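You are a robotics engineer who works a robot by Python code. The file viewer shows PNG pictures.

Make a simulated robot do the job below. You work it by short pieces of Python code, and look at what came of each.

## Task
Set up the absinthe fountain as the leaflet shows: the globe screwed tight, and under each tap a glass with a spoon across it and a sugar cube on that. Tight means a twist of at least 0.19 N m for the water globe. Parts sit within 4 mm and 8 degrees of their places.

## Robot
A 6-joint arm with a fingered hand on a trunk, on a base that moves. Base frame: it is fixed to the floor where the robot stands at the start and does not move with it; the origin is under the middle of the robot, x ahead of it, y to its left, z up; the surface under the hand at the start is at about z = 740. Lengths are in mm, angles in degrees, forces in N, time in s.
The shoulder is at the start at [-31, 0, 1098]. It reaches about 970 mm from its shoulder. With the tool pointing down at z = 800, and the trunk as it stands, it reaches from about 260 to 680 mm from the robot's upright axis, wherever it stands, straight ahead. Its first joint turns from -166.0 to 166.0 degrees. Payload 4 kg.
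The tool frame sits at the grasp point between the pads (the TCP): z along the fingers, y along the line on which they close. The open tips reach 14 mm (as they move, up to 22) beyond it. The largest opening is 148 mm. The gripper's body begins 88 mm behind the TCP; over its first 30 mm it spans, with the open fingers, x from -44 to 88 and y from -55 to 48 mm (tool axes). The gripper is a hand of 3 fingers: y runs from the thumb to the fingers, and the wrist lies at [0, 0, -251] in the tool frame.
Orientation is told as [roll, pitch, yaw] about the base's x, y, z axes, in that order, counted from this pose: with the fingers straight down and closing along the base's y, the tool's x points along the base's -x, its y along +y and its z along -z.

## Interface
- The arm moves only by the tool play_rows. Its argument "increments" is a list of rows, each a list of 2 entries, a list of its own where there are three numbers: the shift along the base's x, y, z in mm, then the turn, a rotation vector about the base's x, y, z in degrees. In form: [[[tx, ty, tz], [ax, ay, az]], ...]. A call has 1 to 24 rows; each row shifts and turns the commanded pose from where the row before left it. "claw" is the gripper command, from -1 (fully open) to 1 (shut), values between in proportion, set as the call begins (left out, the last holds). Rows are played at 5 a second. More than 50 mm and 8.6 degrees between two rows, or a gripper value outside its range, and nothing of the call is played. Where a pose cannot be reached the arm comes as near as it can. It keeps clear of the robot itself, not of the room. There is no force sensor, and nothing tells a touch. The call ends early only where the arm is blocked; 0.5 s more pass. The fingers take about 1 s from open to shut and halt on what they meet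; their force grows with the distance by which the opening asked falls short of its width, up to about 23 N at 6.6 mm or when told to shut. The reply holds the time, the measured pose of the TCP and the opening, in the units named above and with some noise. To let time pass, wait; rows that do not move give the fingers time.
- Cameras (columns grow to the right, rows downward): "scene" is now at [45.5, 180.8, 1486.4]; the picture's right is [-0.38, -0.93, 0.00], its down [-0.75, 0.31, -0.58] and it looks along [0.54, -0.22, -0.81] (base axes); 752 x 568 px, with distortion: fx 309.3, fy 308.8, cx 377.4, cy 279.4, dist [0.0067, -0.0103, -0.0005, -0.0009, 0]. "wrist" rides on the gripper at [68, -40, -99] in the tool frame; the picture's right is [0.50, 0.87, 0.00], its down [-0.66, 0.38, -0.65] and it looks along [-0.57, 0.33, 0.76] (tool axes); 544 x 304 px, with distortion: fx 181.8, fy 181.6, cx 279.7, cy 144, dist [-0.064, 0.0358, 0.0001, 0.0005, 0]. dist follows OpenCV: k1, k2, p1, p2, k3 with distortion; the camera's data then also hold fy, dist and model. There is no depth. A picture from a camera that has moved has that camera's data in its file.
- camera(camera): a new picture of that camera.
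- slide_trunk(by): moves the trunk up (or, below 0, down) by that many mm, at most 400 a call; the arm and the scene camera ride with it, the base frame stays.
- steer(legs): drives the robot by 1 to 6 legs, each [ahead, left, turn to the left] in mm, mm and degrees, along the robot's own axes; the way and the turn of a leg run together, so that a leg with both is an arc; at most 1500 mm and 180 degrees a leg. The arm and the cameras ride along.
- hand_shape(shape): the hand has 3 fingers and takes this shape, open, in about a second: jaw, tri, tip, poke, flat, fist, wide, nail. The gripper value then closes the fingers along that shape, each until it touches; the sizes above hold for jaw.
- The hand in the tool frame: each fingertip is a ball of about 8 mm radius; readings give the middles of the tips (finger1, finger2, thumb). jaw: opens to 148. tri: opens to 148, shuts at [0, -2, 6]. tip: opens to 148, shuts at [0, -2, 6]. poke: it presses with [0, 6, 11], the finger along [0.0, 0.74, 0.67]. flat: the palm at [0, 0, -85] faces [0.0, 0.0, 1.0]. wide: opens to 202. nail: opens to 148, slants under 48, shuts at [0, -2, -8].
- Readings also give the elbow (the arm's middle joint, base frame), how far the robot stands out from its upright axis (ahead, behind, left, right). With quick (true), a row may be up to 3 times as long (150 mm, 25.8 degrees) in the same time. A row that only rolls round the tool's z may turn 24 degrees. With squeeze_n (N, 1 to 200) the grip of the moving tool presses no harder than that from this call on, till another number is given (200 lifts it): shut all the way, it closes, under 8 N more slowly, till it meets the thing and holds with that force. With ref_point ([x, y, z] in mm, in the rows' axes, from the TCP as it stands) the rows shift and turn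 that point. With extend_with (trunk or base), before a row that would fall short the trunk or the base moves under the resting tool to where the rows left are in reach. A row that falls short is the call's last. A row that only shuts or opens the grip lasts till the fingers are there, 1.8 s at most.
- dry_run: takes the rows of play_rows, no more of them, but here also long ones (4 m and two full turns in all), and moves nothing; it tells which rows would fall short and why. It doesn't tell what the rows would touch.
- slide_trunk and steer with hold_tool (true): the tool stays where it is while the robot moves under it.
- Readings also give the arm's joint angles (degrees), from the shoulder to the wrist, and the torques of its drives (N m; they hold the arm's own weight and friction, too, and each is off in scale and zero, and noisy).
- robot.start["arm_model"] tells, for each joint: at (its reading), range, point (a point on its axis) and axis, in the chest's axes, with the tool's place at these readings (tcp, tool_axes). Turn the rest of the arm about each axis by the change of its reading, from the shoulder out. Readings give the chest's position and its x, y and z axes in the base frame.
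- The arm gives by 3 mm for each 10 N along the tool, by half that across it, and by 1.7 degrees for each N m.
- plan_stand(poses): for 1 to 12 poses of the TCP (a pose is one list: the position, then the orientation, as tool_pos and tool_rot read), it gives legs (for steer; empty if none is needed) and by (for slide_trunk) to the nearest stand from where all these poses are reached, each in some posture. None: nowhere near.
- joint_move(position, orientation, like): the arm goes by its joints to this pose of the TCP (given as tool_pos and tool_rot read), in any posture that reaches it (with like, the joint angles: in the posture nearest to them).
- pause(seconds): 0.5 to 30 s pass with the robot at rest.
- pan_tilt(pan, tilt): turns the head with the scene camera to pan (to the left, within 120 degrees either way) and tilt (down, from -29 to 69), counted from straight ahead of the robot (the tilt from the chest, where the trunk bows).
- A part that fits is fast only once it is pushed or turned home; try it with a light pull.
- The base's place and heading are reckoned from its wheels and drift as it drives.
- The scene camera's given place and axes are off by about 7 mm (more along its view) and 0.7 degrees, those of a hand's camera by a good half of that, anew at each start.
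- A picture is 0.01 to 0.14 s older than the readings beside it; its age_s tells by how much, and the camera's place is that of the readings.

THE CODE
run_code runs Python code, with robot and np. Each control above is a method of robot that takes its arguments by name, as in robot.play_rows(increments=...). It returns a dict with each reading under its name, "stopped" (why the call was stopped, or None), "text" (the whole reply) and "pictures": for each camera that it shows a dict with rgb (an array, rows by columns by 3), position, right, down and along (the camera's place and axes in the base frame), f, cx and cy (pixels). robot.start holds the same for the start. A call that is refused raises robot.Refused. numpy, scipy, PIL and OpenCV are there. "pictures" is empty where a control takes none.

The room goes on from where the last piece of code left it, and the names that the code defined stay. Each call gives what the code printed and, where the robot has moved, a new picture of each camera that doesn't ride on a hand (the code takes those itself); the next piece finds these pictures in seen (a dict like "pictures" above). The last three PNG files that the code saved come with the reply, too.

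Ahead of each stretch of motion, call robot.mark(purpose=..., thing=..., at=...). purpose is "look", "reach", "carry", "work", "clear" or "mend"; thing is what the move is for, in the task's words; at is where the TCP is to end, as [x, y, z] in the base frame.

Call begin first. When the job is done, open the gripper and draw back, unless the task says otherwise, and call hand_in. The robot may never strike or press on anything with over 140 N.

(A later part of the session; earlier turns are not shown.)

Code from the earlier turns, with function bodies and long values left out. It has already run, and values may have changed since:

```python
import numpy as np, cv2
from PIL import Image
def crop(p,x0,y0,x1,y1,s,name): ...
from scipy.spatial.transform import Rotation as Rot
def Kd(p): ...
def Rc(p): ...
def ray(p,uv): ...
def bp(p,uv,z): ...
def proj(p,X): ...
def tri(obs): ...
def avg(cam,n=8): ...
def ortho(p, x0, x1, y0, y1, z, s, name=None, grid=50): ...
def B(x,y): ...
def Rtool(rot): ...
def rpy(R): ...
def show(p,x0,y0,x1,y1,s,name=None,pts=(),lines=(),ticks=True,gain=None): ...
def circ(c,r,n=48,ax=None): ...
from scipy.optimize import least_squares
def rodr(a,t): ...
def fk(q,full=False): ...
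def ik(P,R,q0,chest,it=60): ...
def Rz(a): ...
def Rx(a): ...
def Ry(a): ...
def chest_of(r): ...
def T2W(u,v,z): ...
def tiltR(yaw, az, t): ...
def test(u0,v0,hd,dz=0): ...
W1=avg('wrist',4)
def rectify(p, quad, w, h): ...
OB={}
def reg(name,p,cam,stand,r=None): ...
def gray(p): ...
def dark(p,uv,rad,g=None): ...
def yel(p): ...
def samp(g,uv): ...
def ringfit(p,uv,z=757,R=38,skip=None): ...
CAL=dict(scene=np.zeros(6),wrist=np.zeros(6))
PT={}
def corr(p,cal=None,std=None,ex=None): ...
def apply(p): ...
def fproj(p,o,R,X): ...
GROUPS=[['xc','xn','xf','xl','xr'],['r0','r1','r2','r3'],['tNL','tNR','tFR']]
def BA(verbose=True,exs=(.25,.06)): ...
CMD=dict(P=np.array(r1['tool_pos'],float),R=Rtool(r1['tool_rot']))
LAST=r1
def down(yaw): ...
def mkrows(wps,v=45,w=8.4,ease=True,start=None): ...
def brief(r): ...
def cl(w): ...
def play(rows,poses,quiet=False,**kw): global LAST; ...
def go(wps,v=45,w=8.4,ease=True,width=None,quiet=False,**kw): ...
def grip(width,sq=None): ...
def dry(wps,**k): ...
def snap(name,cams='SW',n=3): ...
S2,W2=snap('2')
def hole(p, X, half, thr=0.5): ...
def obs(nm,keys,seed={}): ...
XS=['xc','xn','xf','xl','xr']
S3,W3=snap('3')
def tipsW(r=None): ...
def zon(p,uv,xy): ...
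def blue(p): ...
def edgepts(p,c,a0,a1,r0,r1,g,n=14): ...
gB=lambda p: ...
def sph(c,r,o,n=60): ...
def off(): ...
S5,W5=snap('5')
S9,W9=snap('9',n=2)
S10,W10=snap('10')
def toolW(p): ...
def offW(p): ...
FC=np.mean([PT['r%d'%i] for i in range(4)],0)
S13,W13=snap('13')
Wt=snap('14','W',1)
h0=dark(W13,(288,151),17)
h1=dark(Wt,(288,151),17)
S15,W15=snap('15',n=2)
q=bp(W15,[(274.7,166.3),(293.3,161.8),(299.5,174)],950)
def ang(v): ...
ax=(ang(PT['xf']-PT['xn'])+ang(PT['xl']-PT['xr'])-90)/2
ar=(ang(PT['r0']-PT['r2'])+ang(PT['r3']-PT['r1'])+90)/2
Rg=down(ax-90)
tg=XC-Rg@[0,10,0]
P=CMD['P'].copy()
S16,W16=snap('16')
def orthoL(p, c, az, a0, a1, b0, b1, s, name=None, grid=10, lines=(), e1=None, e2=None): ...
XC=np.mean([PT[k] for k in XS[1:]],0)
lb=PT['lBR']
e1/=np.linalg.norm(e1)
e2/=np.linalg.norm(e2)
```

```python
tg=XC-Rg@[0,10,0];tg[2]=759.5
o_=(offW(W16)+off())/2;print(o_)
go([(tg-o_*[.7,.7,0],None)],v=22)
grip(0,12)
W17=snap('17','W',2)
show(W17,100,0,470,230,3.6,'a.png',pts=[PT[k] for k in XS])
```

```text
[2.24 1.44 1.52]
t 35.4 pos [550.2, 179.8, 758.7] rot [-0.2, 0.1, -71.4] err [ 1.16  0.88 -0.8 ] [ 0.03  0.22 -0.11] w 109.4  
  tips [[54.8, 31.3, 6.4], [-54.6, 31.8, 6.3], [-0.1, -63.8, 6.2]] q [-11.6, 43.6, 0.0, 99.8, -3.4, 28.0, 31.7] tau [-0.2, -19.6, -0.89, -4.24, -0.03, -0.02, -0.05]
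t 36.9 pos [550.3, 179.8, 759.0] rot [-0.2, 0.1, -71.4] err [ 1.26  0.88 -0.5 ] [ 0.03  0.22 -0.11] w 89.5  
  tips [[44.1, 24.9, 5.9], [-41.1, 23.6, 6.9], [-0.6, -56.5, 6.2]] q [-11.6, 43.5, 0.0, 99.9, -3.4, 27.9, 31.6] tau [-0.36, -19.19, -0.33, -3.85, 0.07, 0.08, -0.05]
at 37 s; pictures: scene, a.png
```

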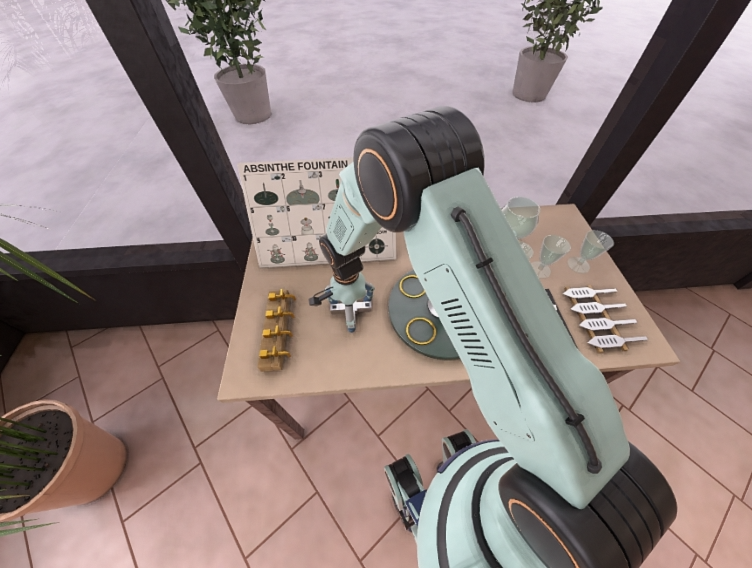

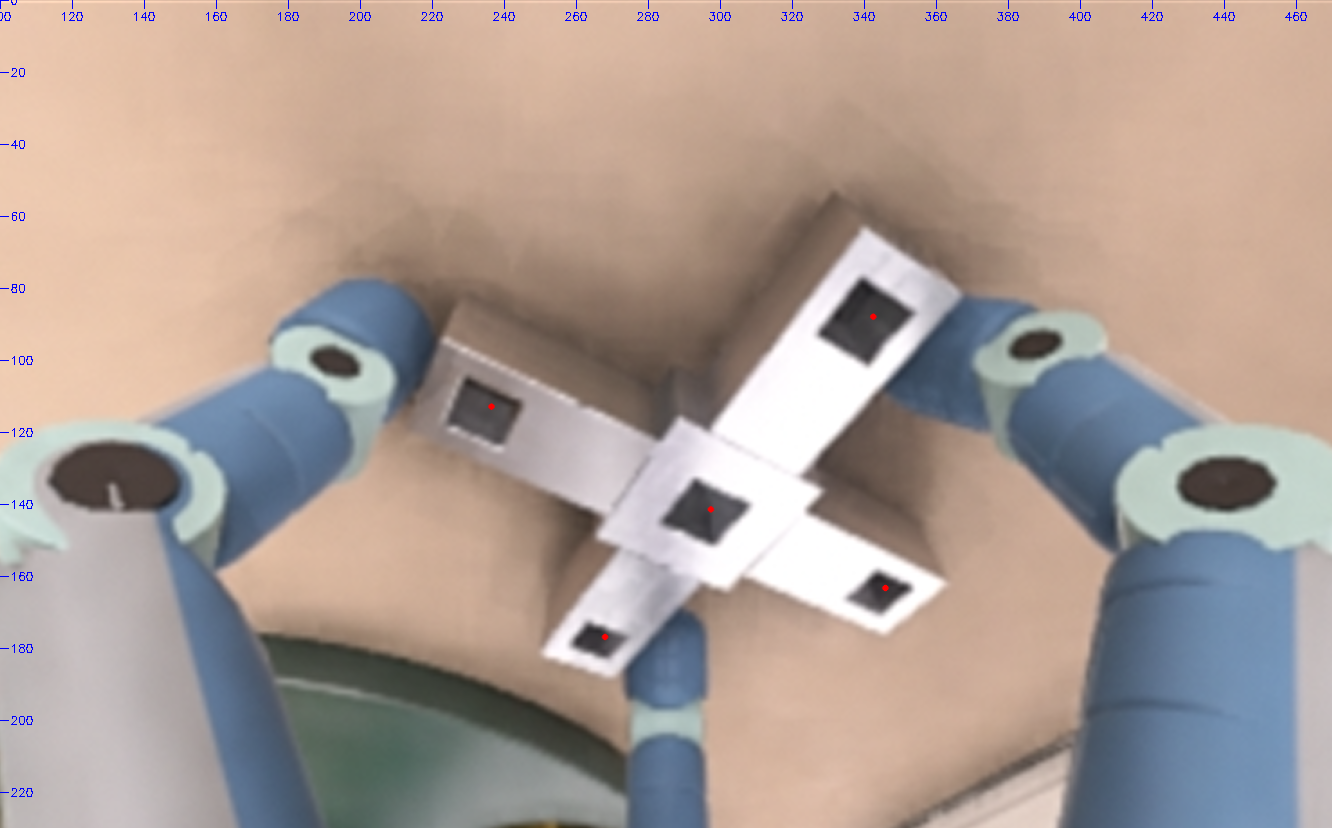

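```python
XM=np.array([[0,0,0],[-45.3,0,0],[45.3,0,0],[0,45.3,0],[0,-45.3,0.]])
def crosspose(p,c0,az0,use=range(5)):
    c=np.array(c0,float);R=Rz(az0)
    for it in range(2):
        uv=np.array([hole(p,c+R@XM[i],9 if i else 10.5)[0] for i in use])
        s=least_squares(lambda x:(fproj(p,p['position'],Rc(p),x[:3]+XM[list(use)]@(Rot.from_rotvec(x[3:]).as_matrix()@R).T)-uv).ravel(),np.r_[c,0,0,0])
        c=s.x[:3];R=Rot.from_rotvec(s.x[3:]).as_matrix()@R
    return c,R,np.std(s.fun)
c,R,e=crosspose(W17,XC,ax);tp_,R_=toolW(W17)
ch=(c-tp_)@R_;print(c,Rot.from_matrix(R).as_euler('xyz',degrees=True),e,'in hand',ch)
FC=np.mean([PT['r%d'%i] for i in range(4)],0)
Rp=Rz(ar-ang(R[:,0]))@CMD['R'];tg=FC-Rp@ch;tg[2]=1000;print(FC,tg,rpy(Rp))
robot.mark(purpose='carry',thing='cross onto the square rod',at=[tg[0],tg[1],953])
P=CMD['P'].copy()
go([(P+[0,0,40],None,30),([560,150,920],Rz(15)@CMD['R']),([590,50,1005],Rz(32)@CMD['R']),(tg-[.6,0,0],Rp,35)])
S18,W18=snap('18')
c,R,e=crosspose(W18,toolW(W18)[0]+toolW(W18)[1]@ch,ar);print(c,Rot.from_matrix(R).as_euler('xyz',degrees=True),e)
show(W18,170,10,400,200,5,'a.png',lines=[circ([*FC[:2],z],r_) for z,r_ in ((762,40),(935,16),(968,4))])
show(S18,425,205,505,300,9,'b.png',lines=[circ([*FC[:2],z],r_) for z,r_ in ((968,4),(935,16))],pts=list(c+XM@R.T))
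```

```text
[559.57 181.56 761.57] [ 0.43 -0.55 18.71] 0.19925102647828621 in hand [-0.69  8.5  -2.27]
[621.48 -60.54 761.39] [ 617.11  -67.86 1000.  ] [  0.     0.   -26.26]
t 39.9 pos [618.0, -67.2, 1002.4] rot [-0.1, 0.1, -25.9] err [1.49 0.66 2.4 ] [-0.05  0.13  0.36] w 76.7  
  tips [[30.5, 21.8, 4.5], [-29.6, 22.3, 4.3], [0.2, -54.5, 5.8]] q [19.2, 8.8, 0.0, 112.8, 3.8, 50.3, -49.7] tau [0.84, -14.4, -0.18, -6.8, -0.06, 0.19, -0.06]
[ 620.26  -59.7  1000.56] [-2.24  2.67 63.89] 0.21762152910474633
at 40 s; pictures: scene, a.png, b.png
```

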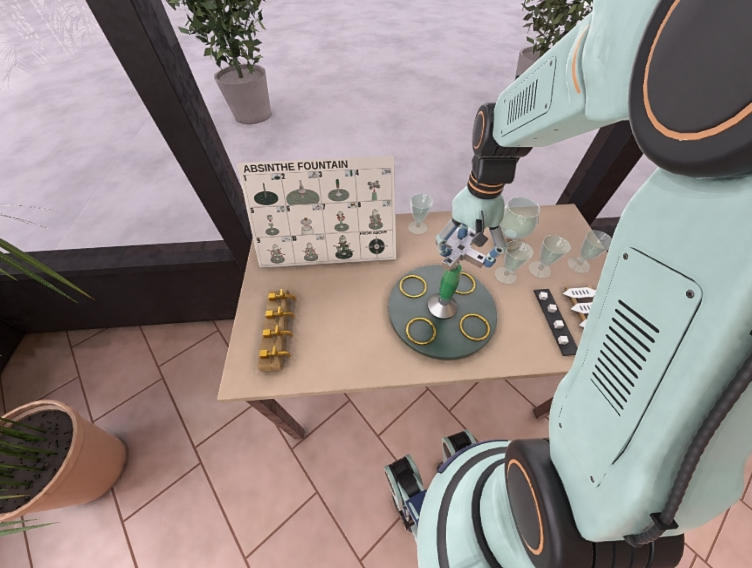

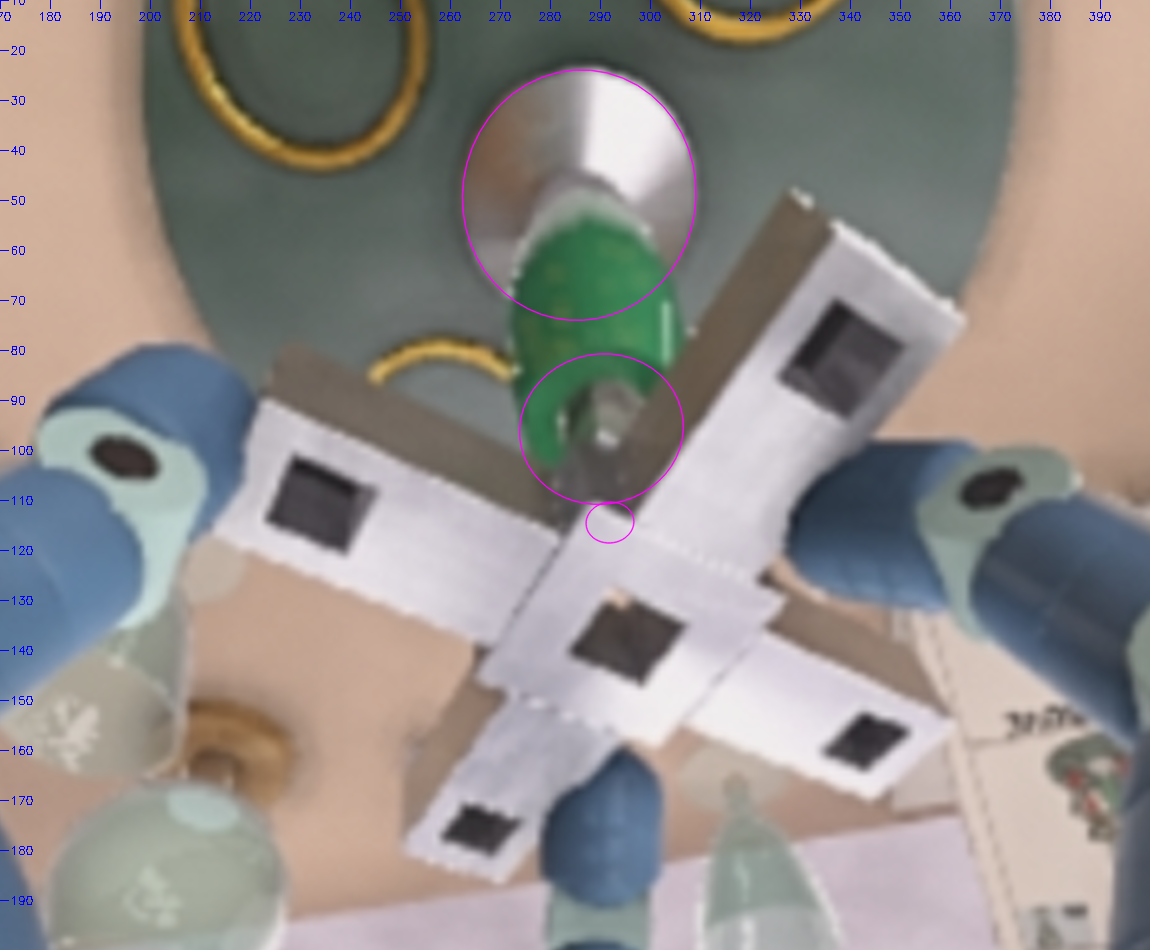

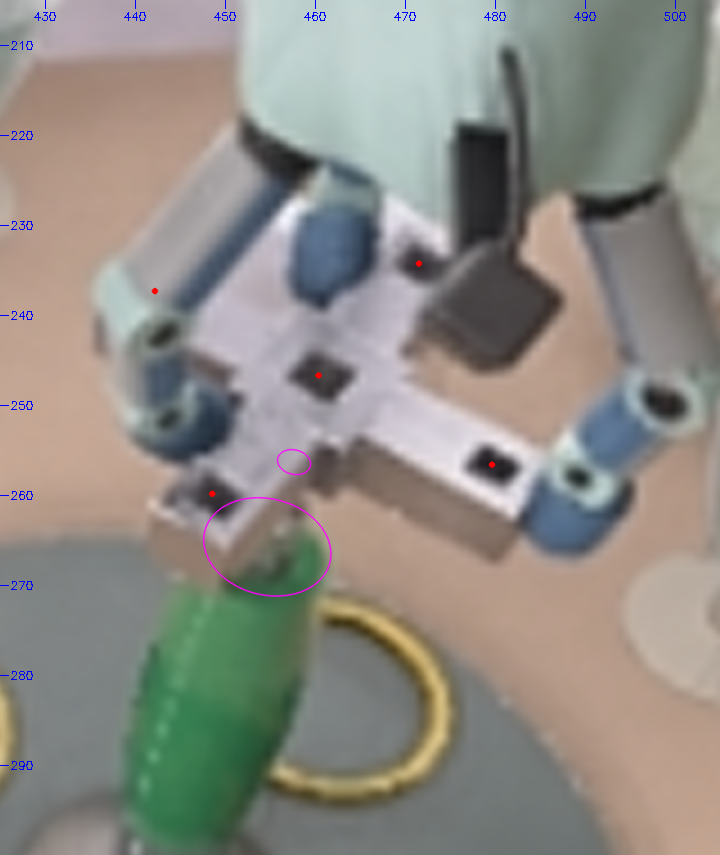

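```python
W19=snap('19','W',1)
c2,R2,e=crosspose(W19,c,ar);print(c2,Rot.from_matrix(R2).as_euler('xyz',degrees=True),e,(c2-toolW(W19)[0])@toolW(W19)[1],offW(W19))
obs('W19',['r2','r3']);obs('W18',['r2'])
print(bp(W19,OB['W19']['r2'][0],PT['r2'][2])-PT['r2'],bp(W19,OB['W19']['r3'][0],PT['r2'][2])-PT['r3'])
show(W19,170,10,400,200,5,'a.png',lines=[circ([*FC[:2],z],r_) for z,r_ in ((762,40),(935,16),(968,4))])
```

```text
[ 620.26  -59.7  1000.57] [-2.24  2.67 63.9 ] 0.21785241656904103 [1.04 7.58 0.3 ] [1.38 0.89 0.88]
W19 r2 (array([230.61,  16.31]), np.float64(35.65302803372765), 38, np.float64(0.11828488364832289))
W19 r3 (array([259.51,  97.02]), np.float64(36.015460027902435), 17, np.float64(0.08902557103094605))
W18 r2 (array([230.6 ,  16.31]), np.float64(35.64486827513416), 38, np.float64(0.11961869127912056))
[ 0.12 -0.06  0.  ] [ 0.38 -0.31 -0.02]
at 40 s; pictures: a.png
```

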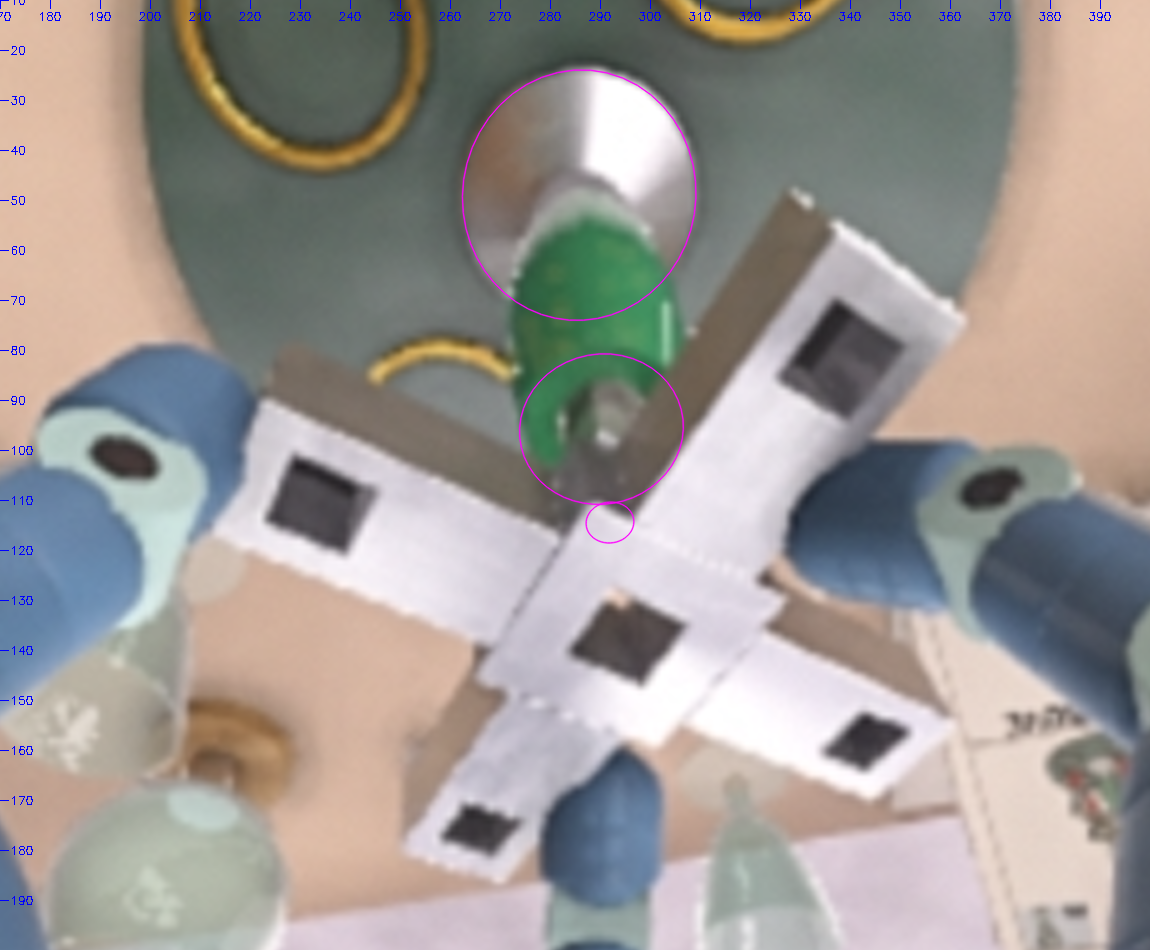

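```python
def objto(c,R,c1,R1):
    dR=R1@R.T;return np.array(c1,float)+dR@(CMD['P']-c),dR@CMD['R']
a=objto(c2,R2,[FC[0],FC[1],993],Rz(ar));b=objto(c2,R2,[FC[0],FC[1],974],Rz(ar))
go([(*a,6),(*b,8)],w=3,ease=False)
W20=snap('20','W',1)
c3,R3,e=crosspose(W20,[FC[0],FC[1],974],ar,use=[1,2,3,4]);print(c3,Rot.from_matrix(R3).as_euler('xyz',degrees=True),e,(c3-toolW(W20)[0])@toolW(W20)[1],offW(W20))
show(W20,170,10,400,200,5,'a.png',lines=[circ([*FC[:2],z],r_) for z,r_ in ((762,40),(935,16),(968,4))])
```

```text
t 41.1 pos [618.8, -68.1, 973.8] rot [2.5, 2.3, -26.1] err [1.12 0.54 0.79] [-0.12  0.12  0.33] w 76.0  
  tips [[30.4, 21.6, 4.4], [-29.6, 22.3, 4.3], [0.2, -54.5, 5.8]] q [21.1, 11.4, 0.0, 114.7, 9.1, 46.0, -55.2] tau [1.56, -14.33, -0.04, -6.25, 0.11, 0.05, -0.11]
[620.89 -60.29 973.96] [-0.49  0.31 63.48] 0.17068927351459937 [1.25 7.43 0.41] [1.03 1.13 0.99]
at 41 s; pictures: scene, a.png
```

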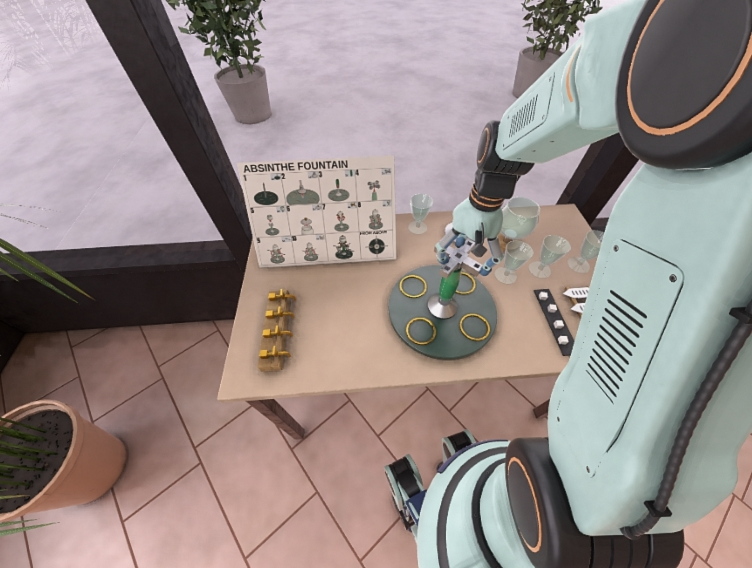

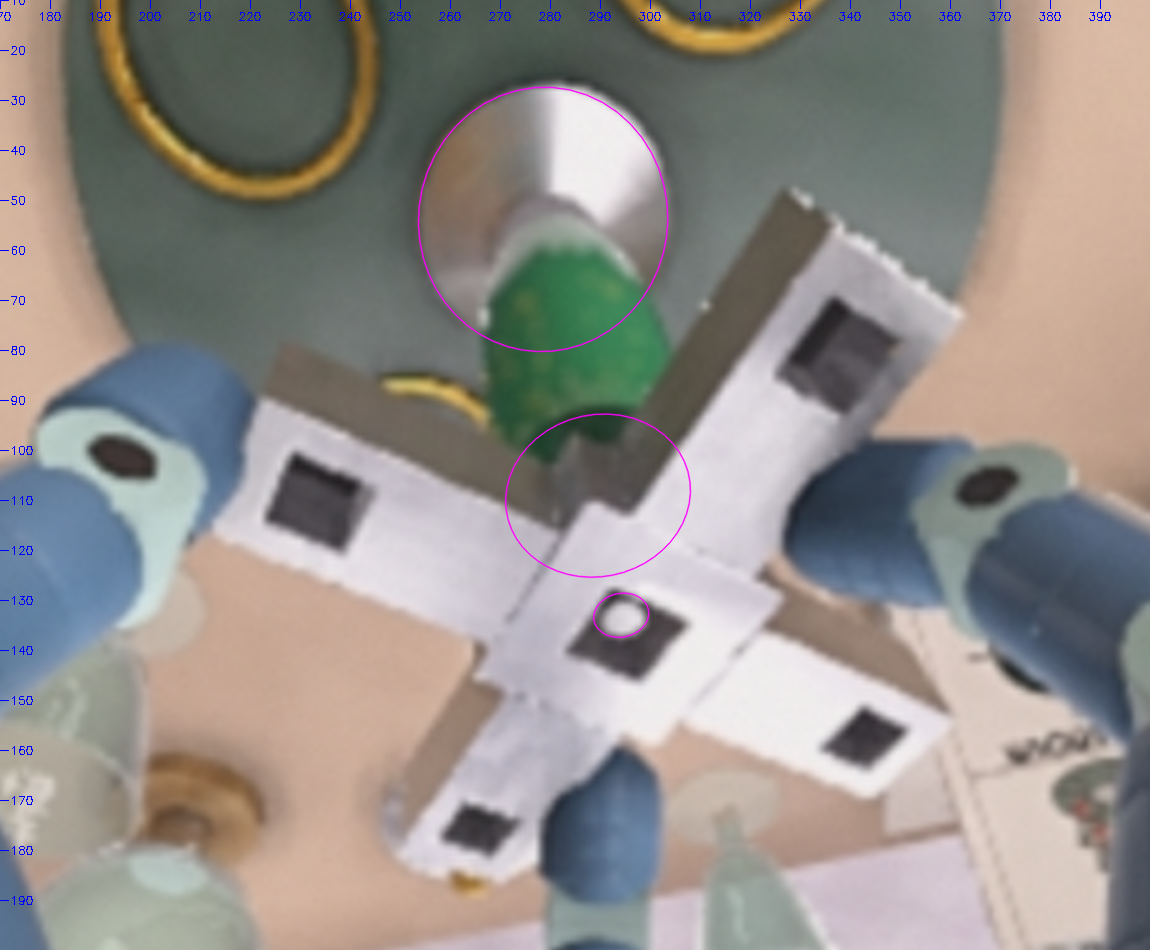

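```python
b=objto(c3,R3,[FC[0]-.2,FC[1],953],Rz(ar))
go([(*b,5)],w=3,ease=False)
S21,W21=snap('21',n=2)
c4,R4,e=crosspose(W21,[FC[0],FC[1],955],ar,use=[1,2,3,4]);print(c4,Rot.from_matrix(R4).as_euler('xyz',degrees=True),e,(c4-toolW(W21)[0])@toolW(W21)[1],offW(W21))
show(W21,170,10,400,200,5,'a.png',lines=[circ([*FC[:2],z],r_) for z,r_ in ((762,40),(935,16),(968,4))])
```

```text
t 42.5 pos [619.3, -68.2, 951.4] rot [2.9, 2.6, -26.3] err [ 1.19  0.7  -0.59] [-0.13 -0.09 -0.14] w 75.9  
  tips [[29.9, 20.9, 4.9], [-29.9, 21.2, 4.6], [0.2, -54.5, 5.8]] q [21.2, 13.5, 0.0, 115.7, 10.4, 42.9, -56.6] tau [1.14, -14.31, -0.39, -5.81, -0.16, 0.29, 0.01]
[622.42 -59.43 952.2 ] [ 0.41  0.41 63.21] 0.17482503260091325 [1.3  7.26 0.27] [2.24 2.38 0.06]
at 42 s; pictures: scene, a.png
```

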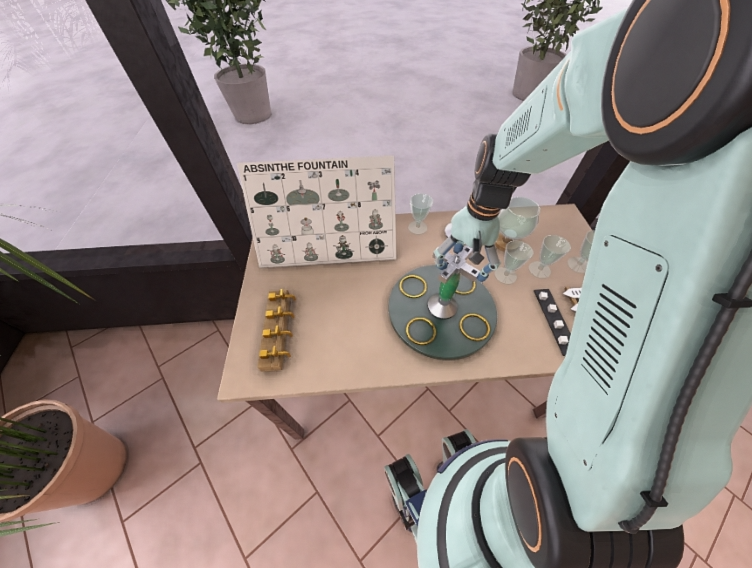

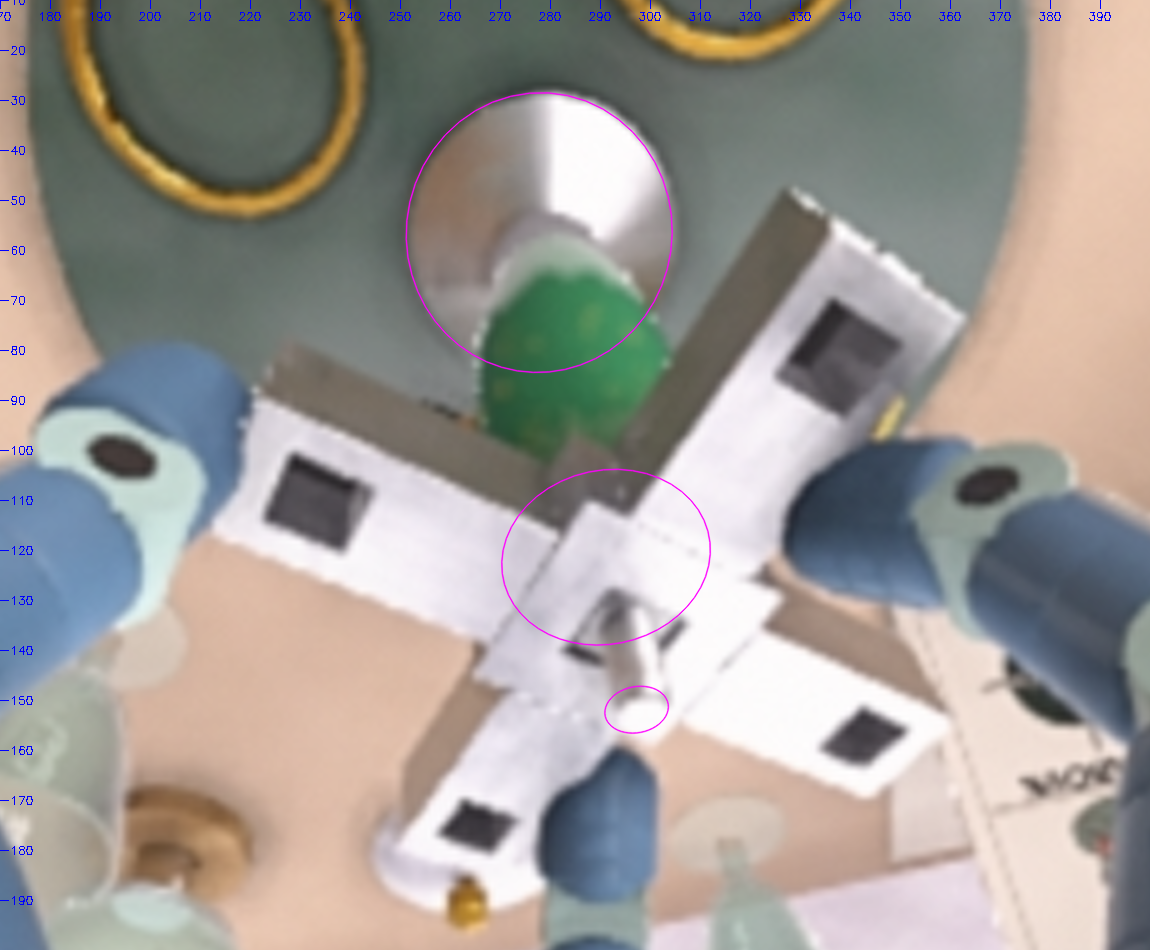

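```python
show(S13,485,188,550,258,14,'a.png')
show(W9,285,185,365,290,10,'b.png')
show(W10,220,225,280,300,13,'c.png')
```

```text
at 42 s; pictures: a.png, b.png, c.png
```

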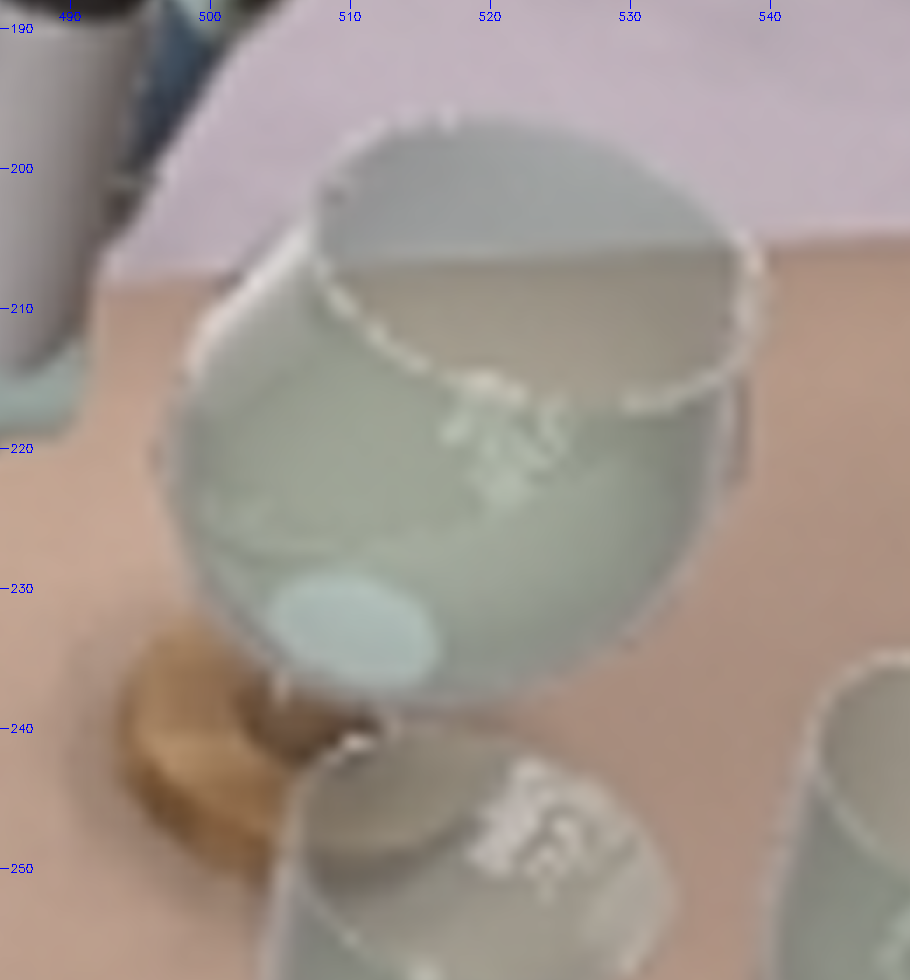

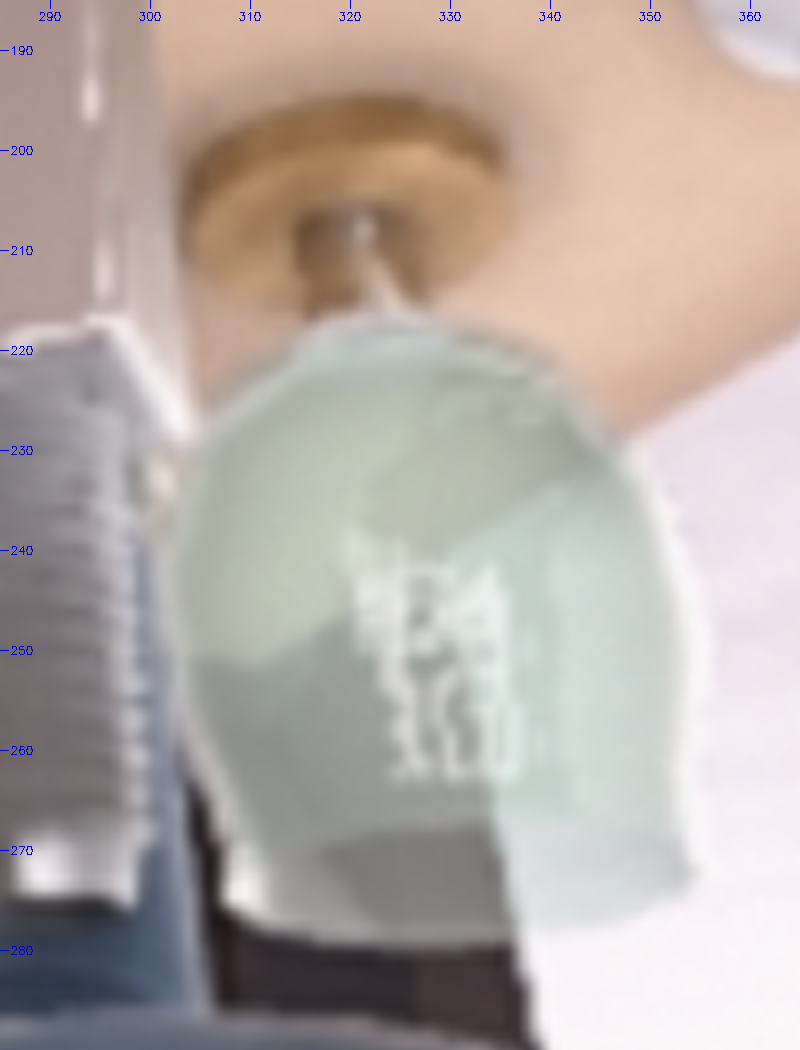

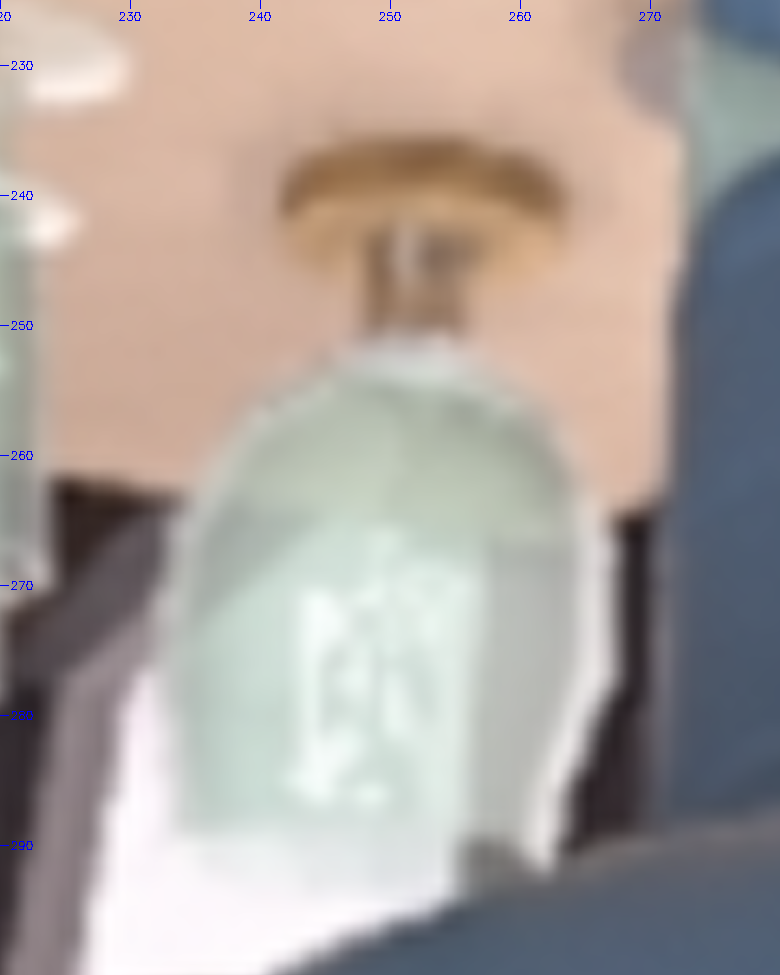

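```python
print('disc',tri([(S13,(510.3,232.8)),(W9,(322.3,219.3)),(W10,(251,252.7))]))
print('rim',tri([(S13,(523.3,206.7)),(W9,(331,273.3))]))
print('stand',tri([(W9,(320,208)),(W10,(252.5,243.3)),(S13,(506.5,240.5))]))
GC=np.array([908.,-254,0])
def sor(c,prof): return [circ([c[0],c[1],c[2]+z],r) for z,r in prof]
def silh(p,c,prof,R=np.eye(3)):
    # left and right outline of a body of revolution
    pr=np.array(prof,float);z,r=pr.T;dr=np.gradient(r,z);o=(p['position']-c)@R;D=np.hypot(o[0],o[1]);a0=np.arctan2(o[1],o[0])
    k=(r+dr*(o[2]-z))/D;ok=np.abs(k)<1;a=np.arccos(np.clip(k,-1,1))
    return [c+(np.stack([r*np.cos(a0+s*a),r*np.sin(a0+s*a),z],1)@R.T)[ok] for s in(1,-1) if ok.sum()>1]
from scipy.interpolate import PchipInterpolator as PC
def smooth(prof,n=40):
    pr=np.array(prof,float);z=np.linspace(pr[0,0],pr[-1,0],n);return np.c_[z,PC(pr[:,0],pr[:,1])(z)]
GC[:2]=tri([(S13,(510.3,232.8)),(W9,(322.3,219.3)),(W10,(251,252.7))])[0][:2]
GP=smooth([(785,16),(795,33),(815,48),(842,54),(870,48),(895,39)])
for p,b,s,n in [(S13,(485,188,550,258),12,'a.png'),(W9,(285,185,365,290),9,'b.png'),(W10,(220,225,280,300),12,'c.png')]:
    show(p,*b,s,n,lines=sor(GC,[(740,40),(752,40),(752,14),(785,14),(895,39)])+silh(p,GC,GP))
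```

```text
disc (array([ 922.68, -233.02,  784.78]), [array([-0.1,  0.6]), array([-0.1,  0.2]), array([0.3, 0.3])])
rim (array([ 921.26, -233.44,  893.3 ]), [array([0.1, 0.2]), array([0.3, 0.2])])
stand (array([ 922.58, -232.59,  753.3 ]), [array([ 0.2, -0.7]), array([-0.2,  0.2]), array([ 0.3, -0.3])])
at 42 s; pictures: a.png, b.png, c.png
```

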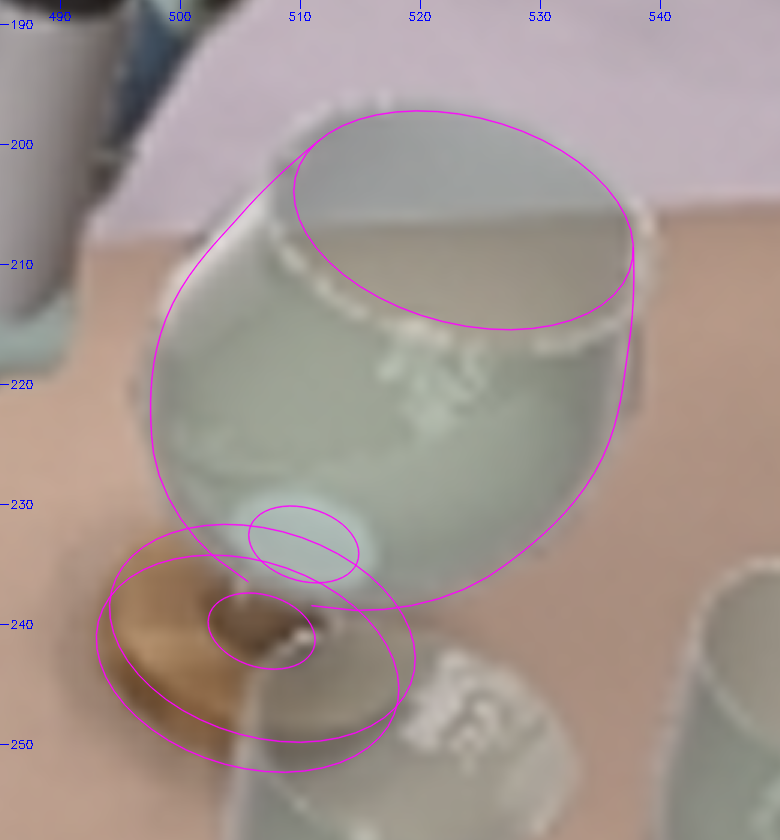

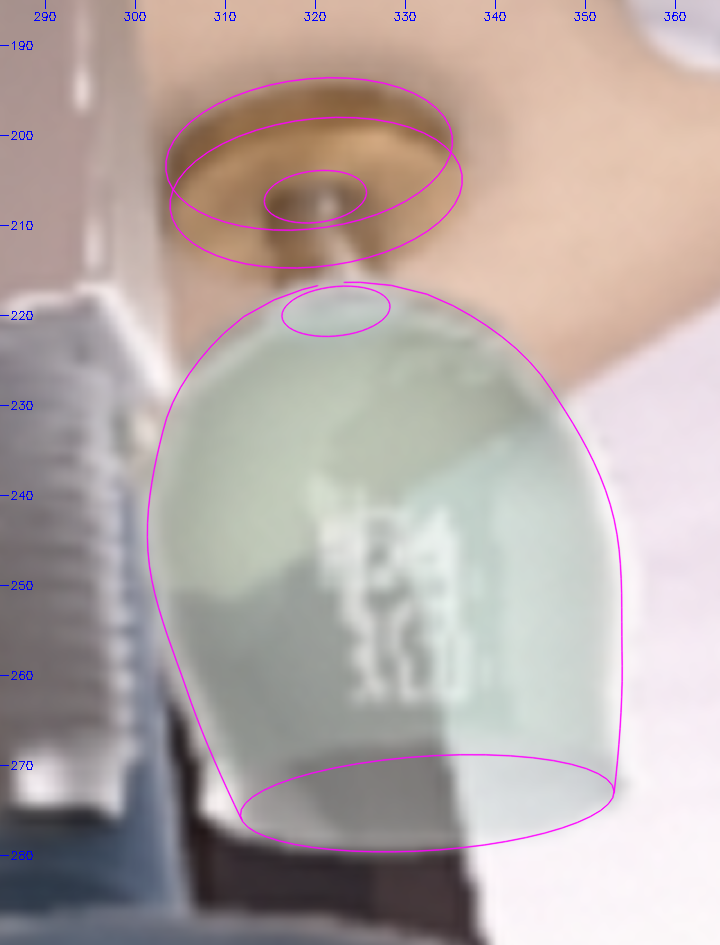

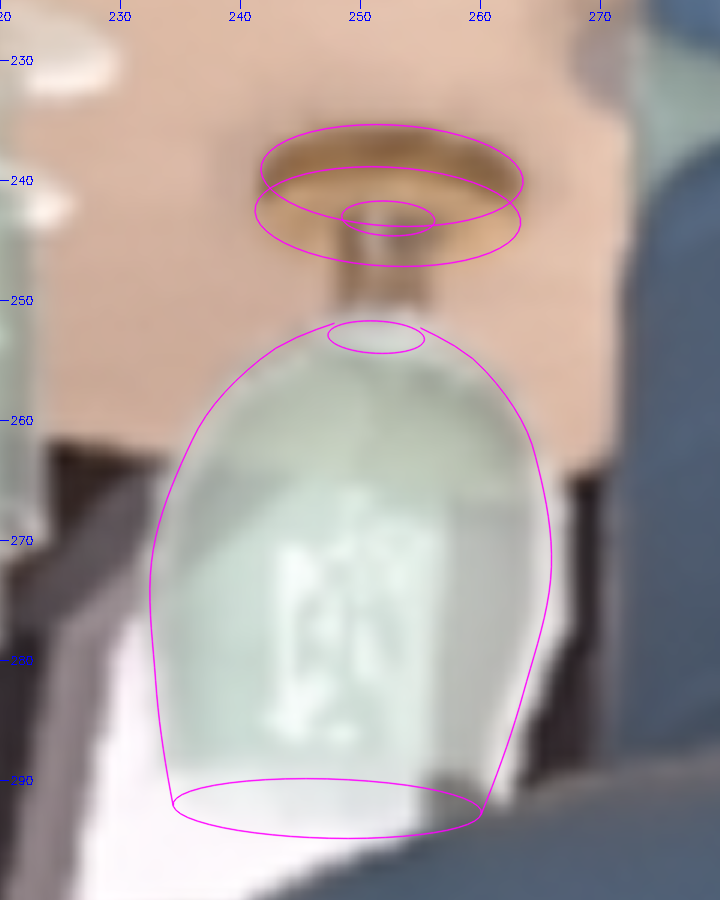

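```python
GC=np.array([922.5,-233,0])
def dry1(P,R):
    rv=np.degrees(Rot.from_matrix(R@CMD['R'].T).as_rotvec())
    print(robot.dry_run(increments=[[list(np.array(P)-CMD['P']),list(rv)]])['text'])
dry1([922.5,-233,849],down(0))
dry1([931,-84,785],down(0))
for poses in ([[922.5,-233,849,0,0,0],[922.5,-233,930,0,0,0],[621,-60,1090,0,0,0]],[[922.5,-233,849,0,0,0],[922.5,-233,930,0,0,0],[931,-84,785,0,0,0],[621,-60,1160,0,0,0]]):
    print(robot.plan_stand(poses=poses)['text'])
ch1=chest_of(LAST)
for P in ([922.5,-233,849],[931,-84,785]):
    print(ik(P,down(0),LAST['joint angles'],ch1,200))
```

```text
every row is in reach
fingertips at the last pose, as now bent (base frame): [[893.0, -211.0, 844.0], [952.0, -211.0, 844.0], [923.0, -287.0, 843.0]]
would fall short: row 1 (row 1: the arm is stretched; short by 19.0 mm and 1.0 degrees; no clear posture reaches the last pose from here; it does with the base 100.0 mm ahead and 0.0 to the left; it does with the tool turned by [21.0, -21.0, 0.0] degrees about the base axes; with extend_with the robot looks for a place from which the rows are in reach)
fingertips at the last pose, as now bent (base frame): [[902.0, -62.0, 780.0], [961.0, -62.0, 780.0], [932.0, -138.0, 779.0]]
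legs: [[75.0, -150.0, 0.0]]
by: 0.0
legs: [[75.0, -225.0, 0.0]]
by: 0.0
(array([ 38.76,  71.25,   0.  ,  24.31,   5.67,  77.55, -93.9 ]), np.float64(0.012237103825387284))
(array([ 26.67,  85.95,   0.  ,   2.  ,   3.9 ,  83.76, -81.02]), np.float64(16.709023441494008))
at 42 s; pictures: scene
```

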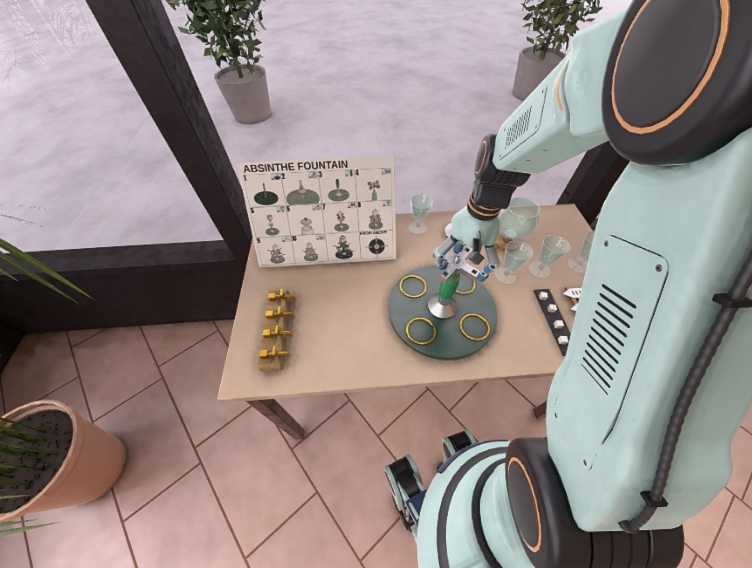

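```python
th=np.radians(18.7);U=np.array([np.cos(th),np.sin(th),0]);V=np.array([-np.sin(th),np.cos(th),0]);UV=np.c_[U,V,[0,0,1]]
show(W2,385,0,495,125,9,'a.png')
show(W1,300,70,400,155,11,'b.png')
show(S10,520,270,660,365,9,'c.png')
```

```text
at 42 s; pictures: a.png, b.png, c.png
```

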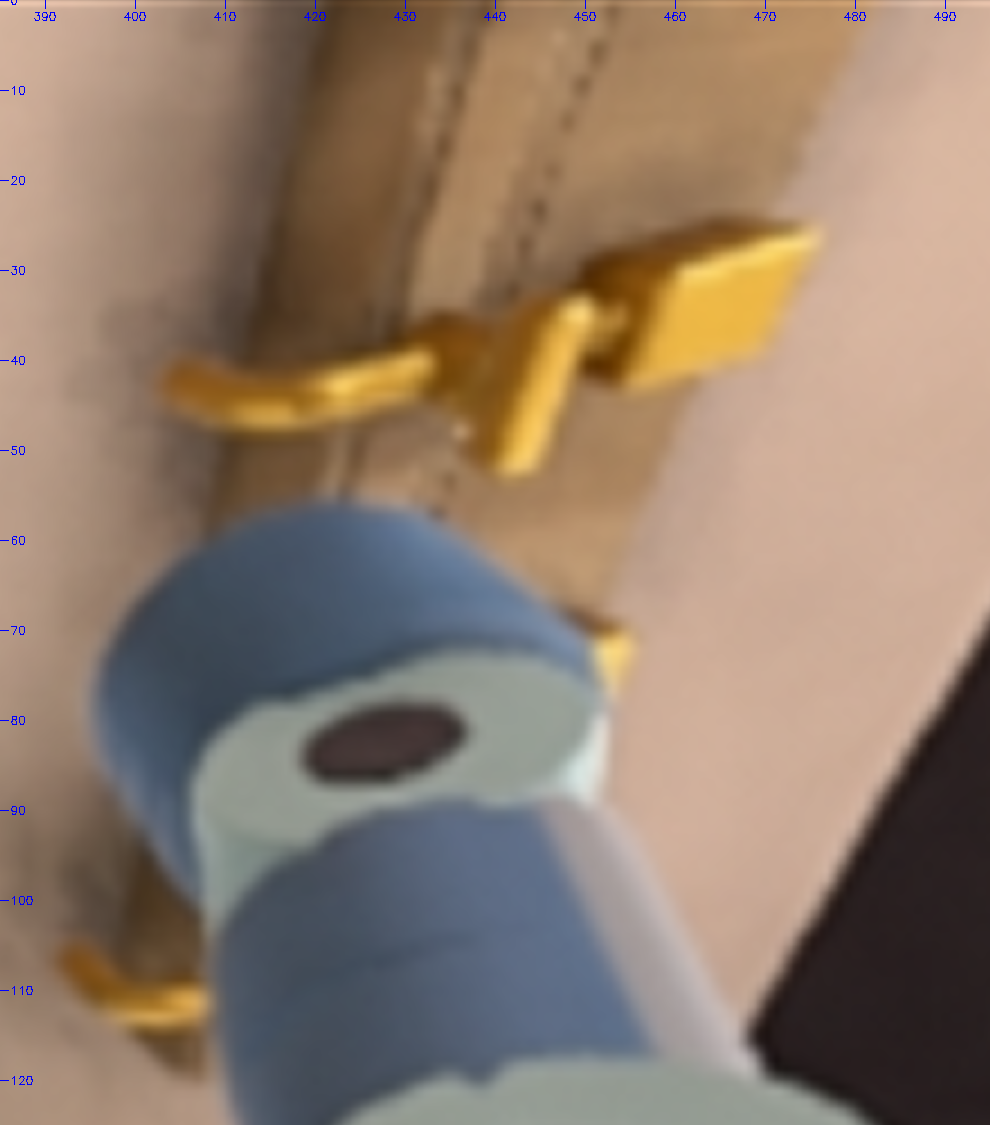

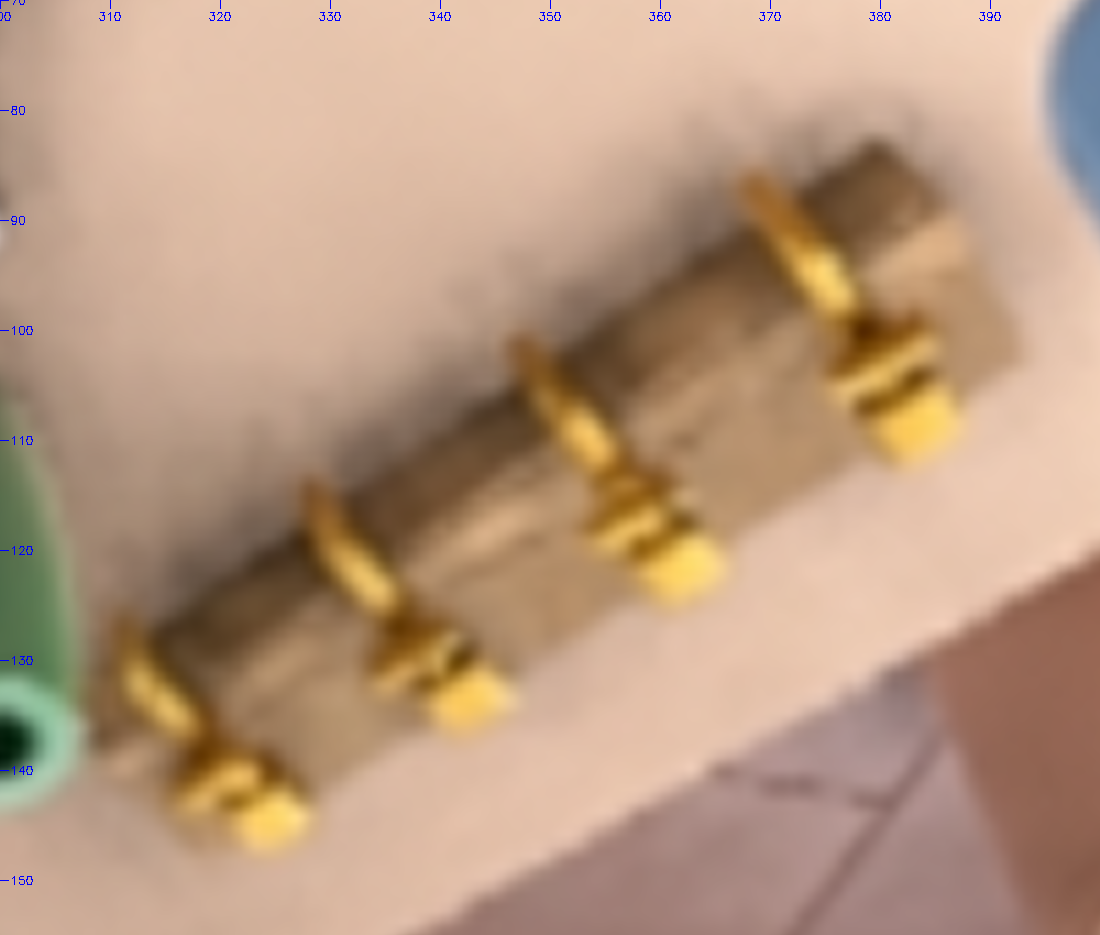

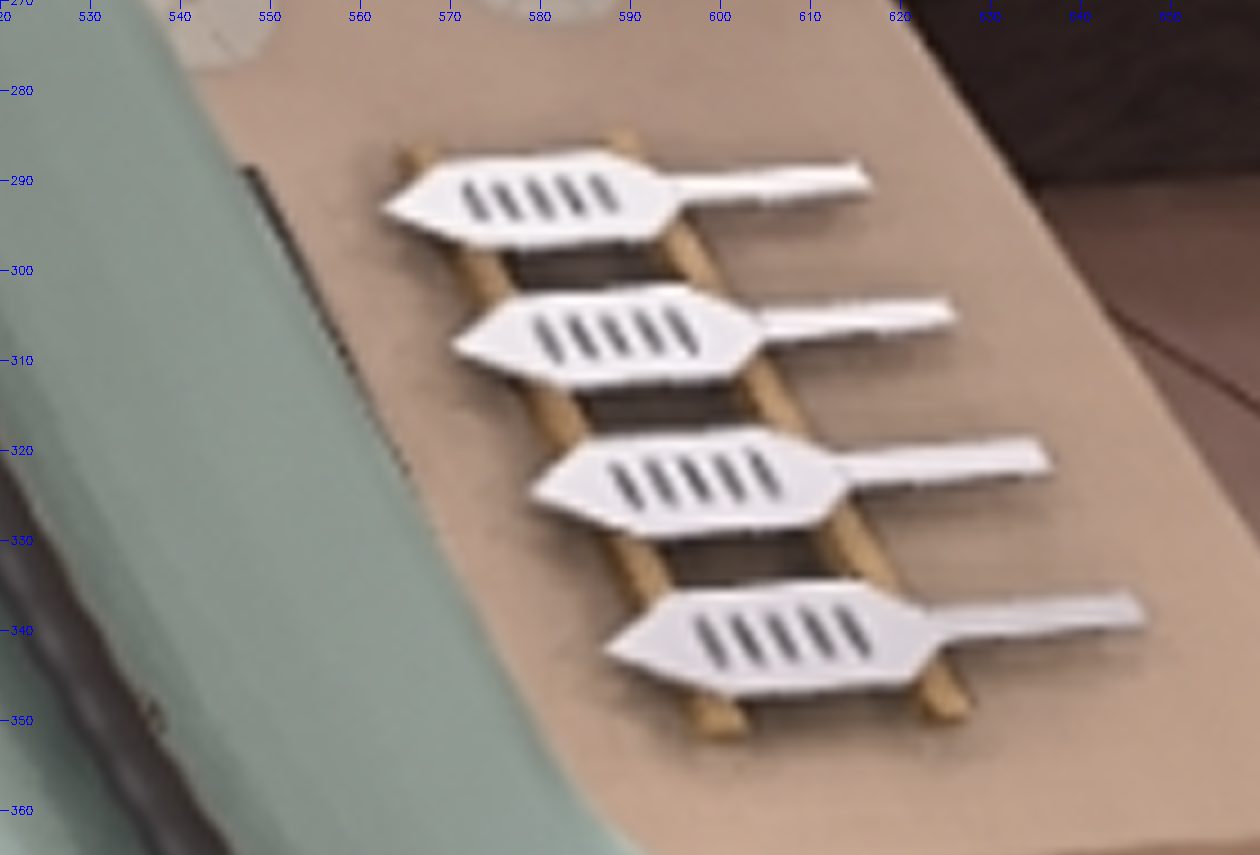

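```python
show(S13,485,220,625,295,9,'a.png')
show(W5,380,80,470,155,11,'b.png')
show(W3,0,0,230,304,3.3,'c.png')
```

```text
at 42 s; pictures: a.png, b.png, c.png
```

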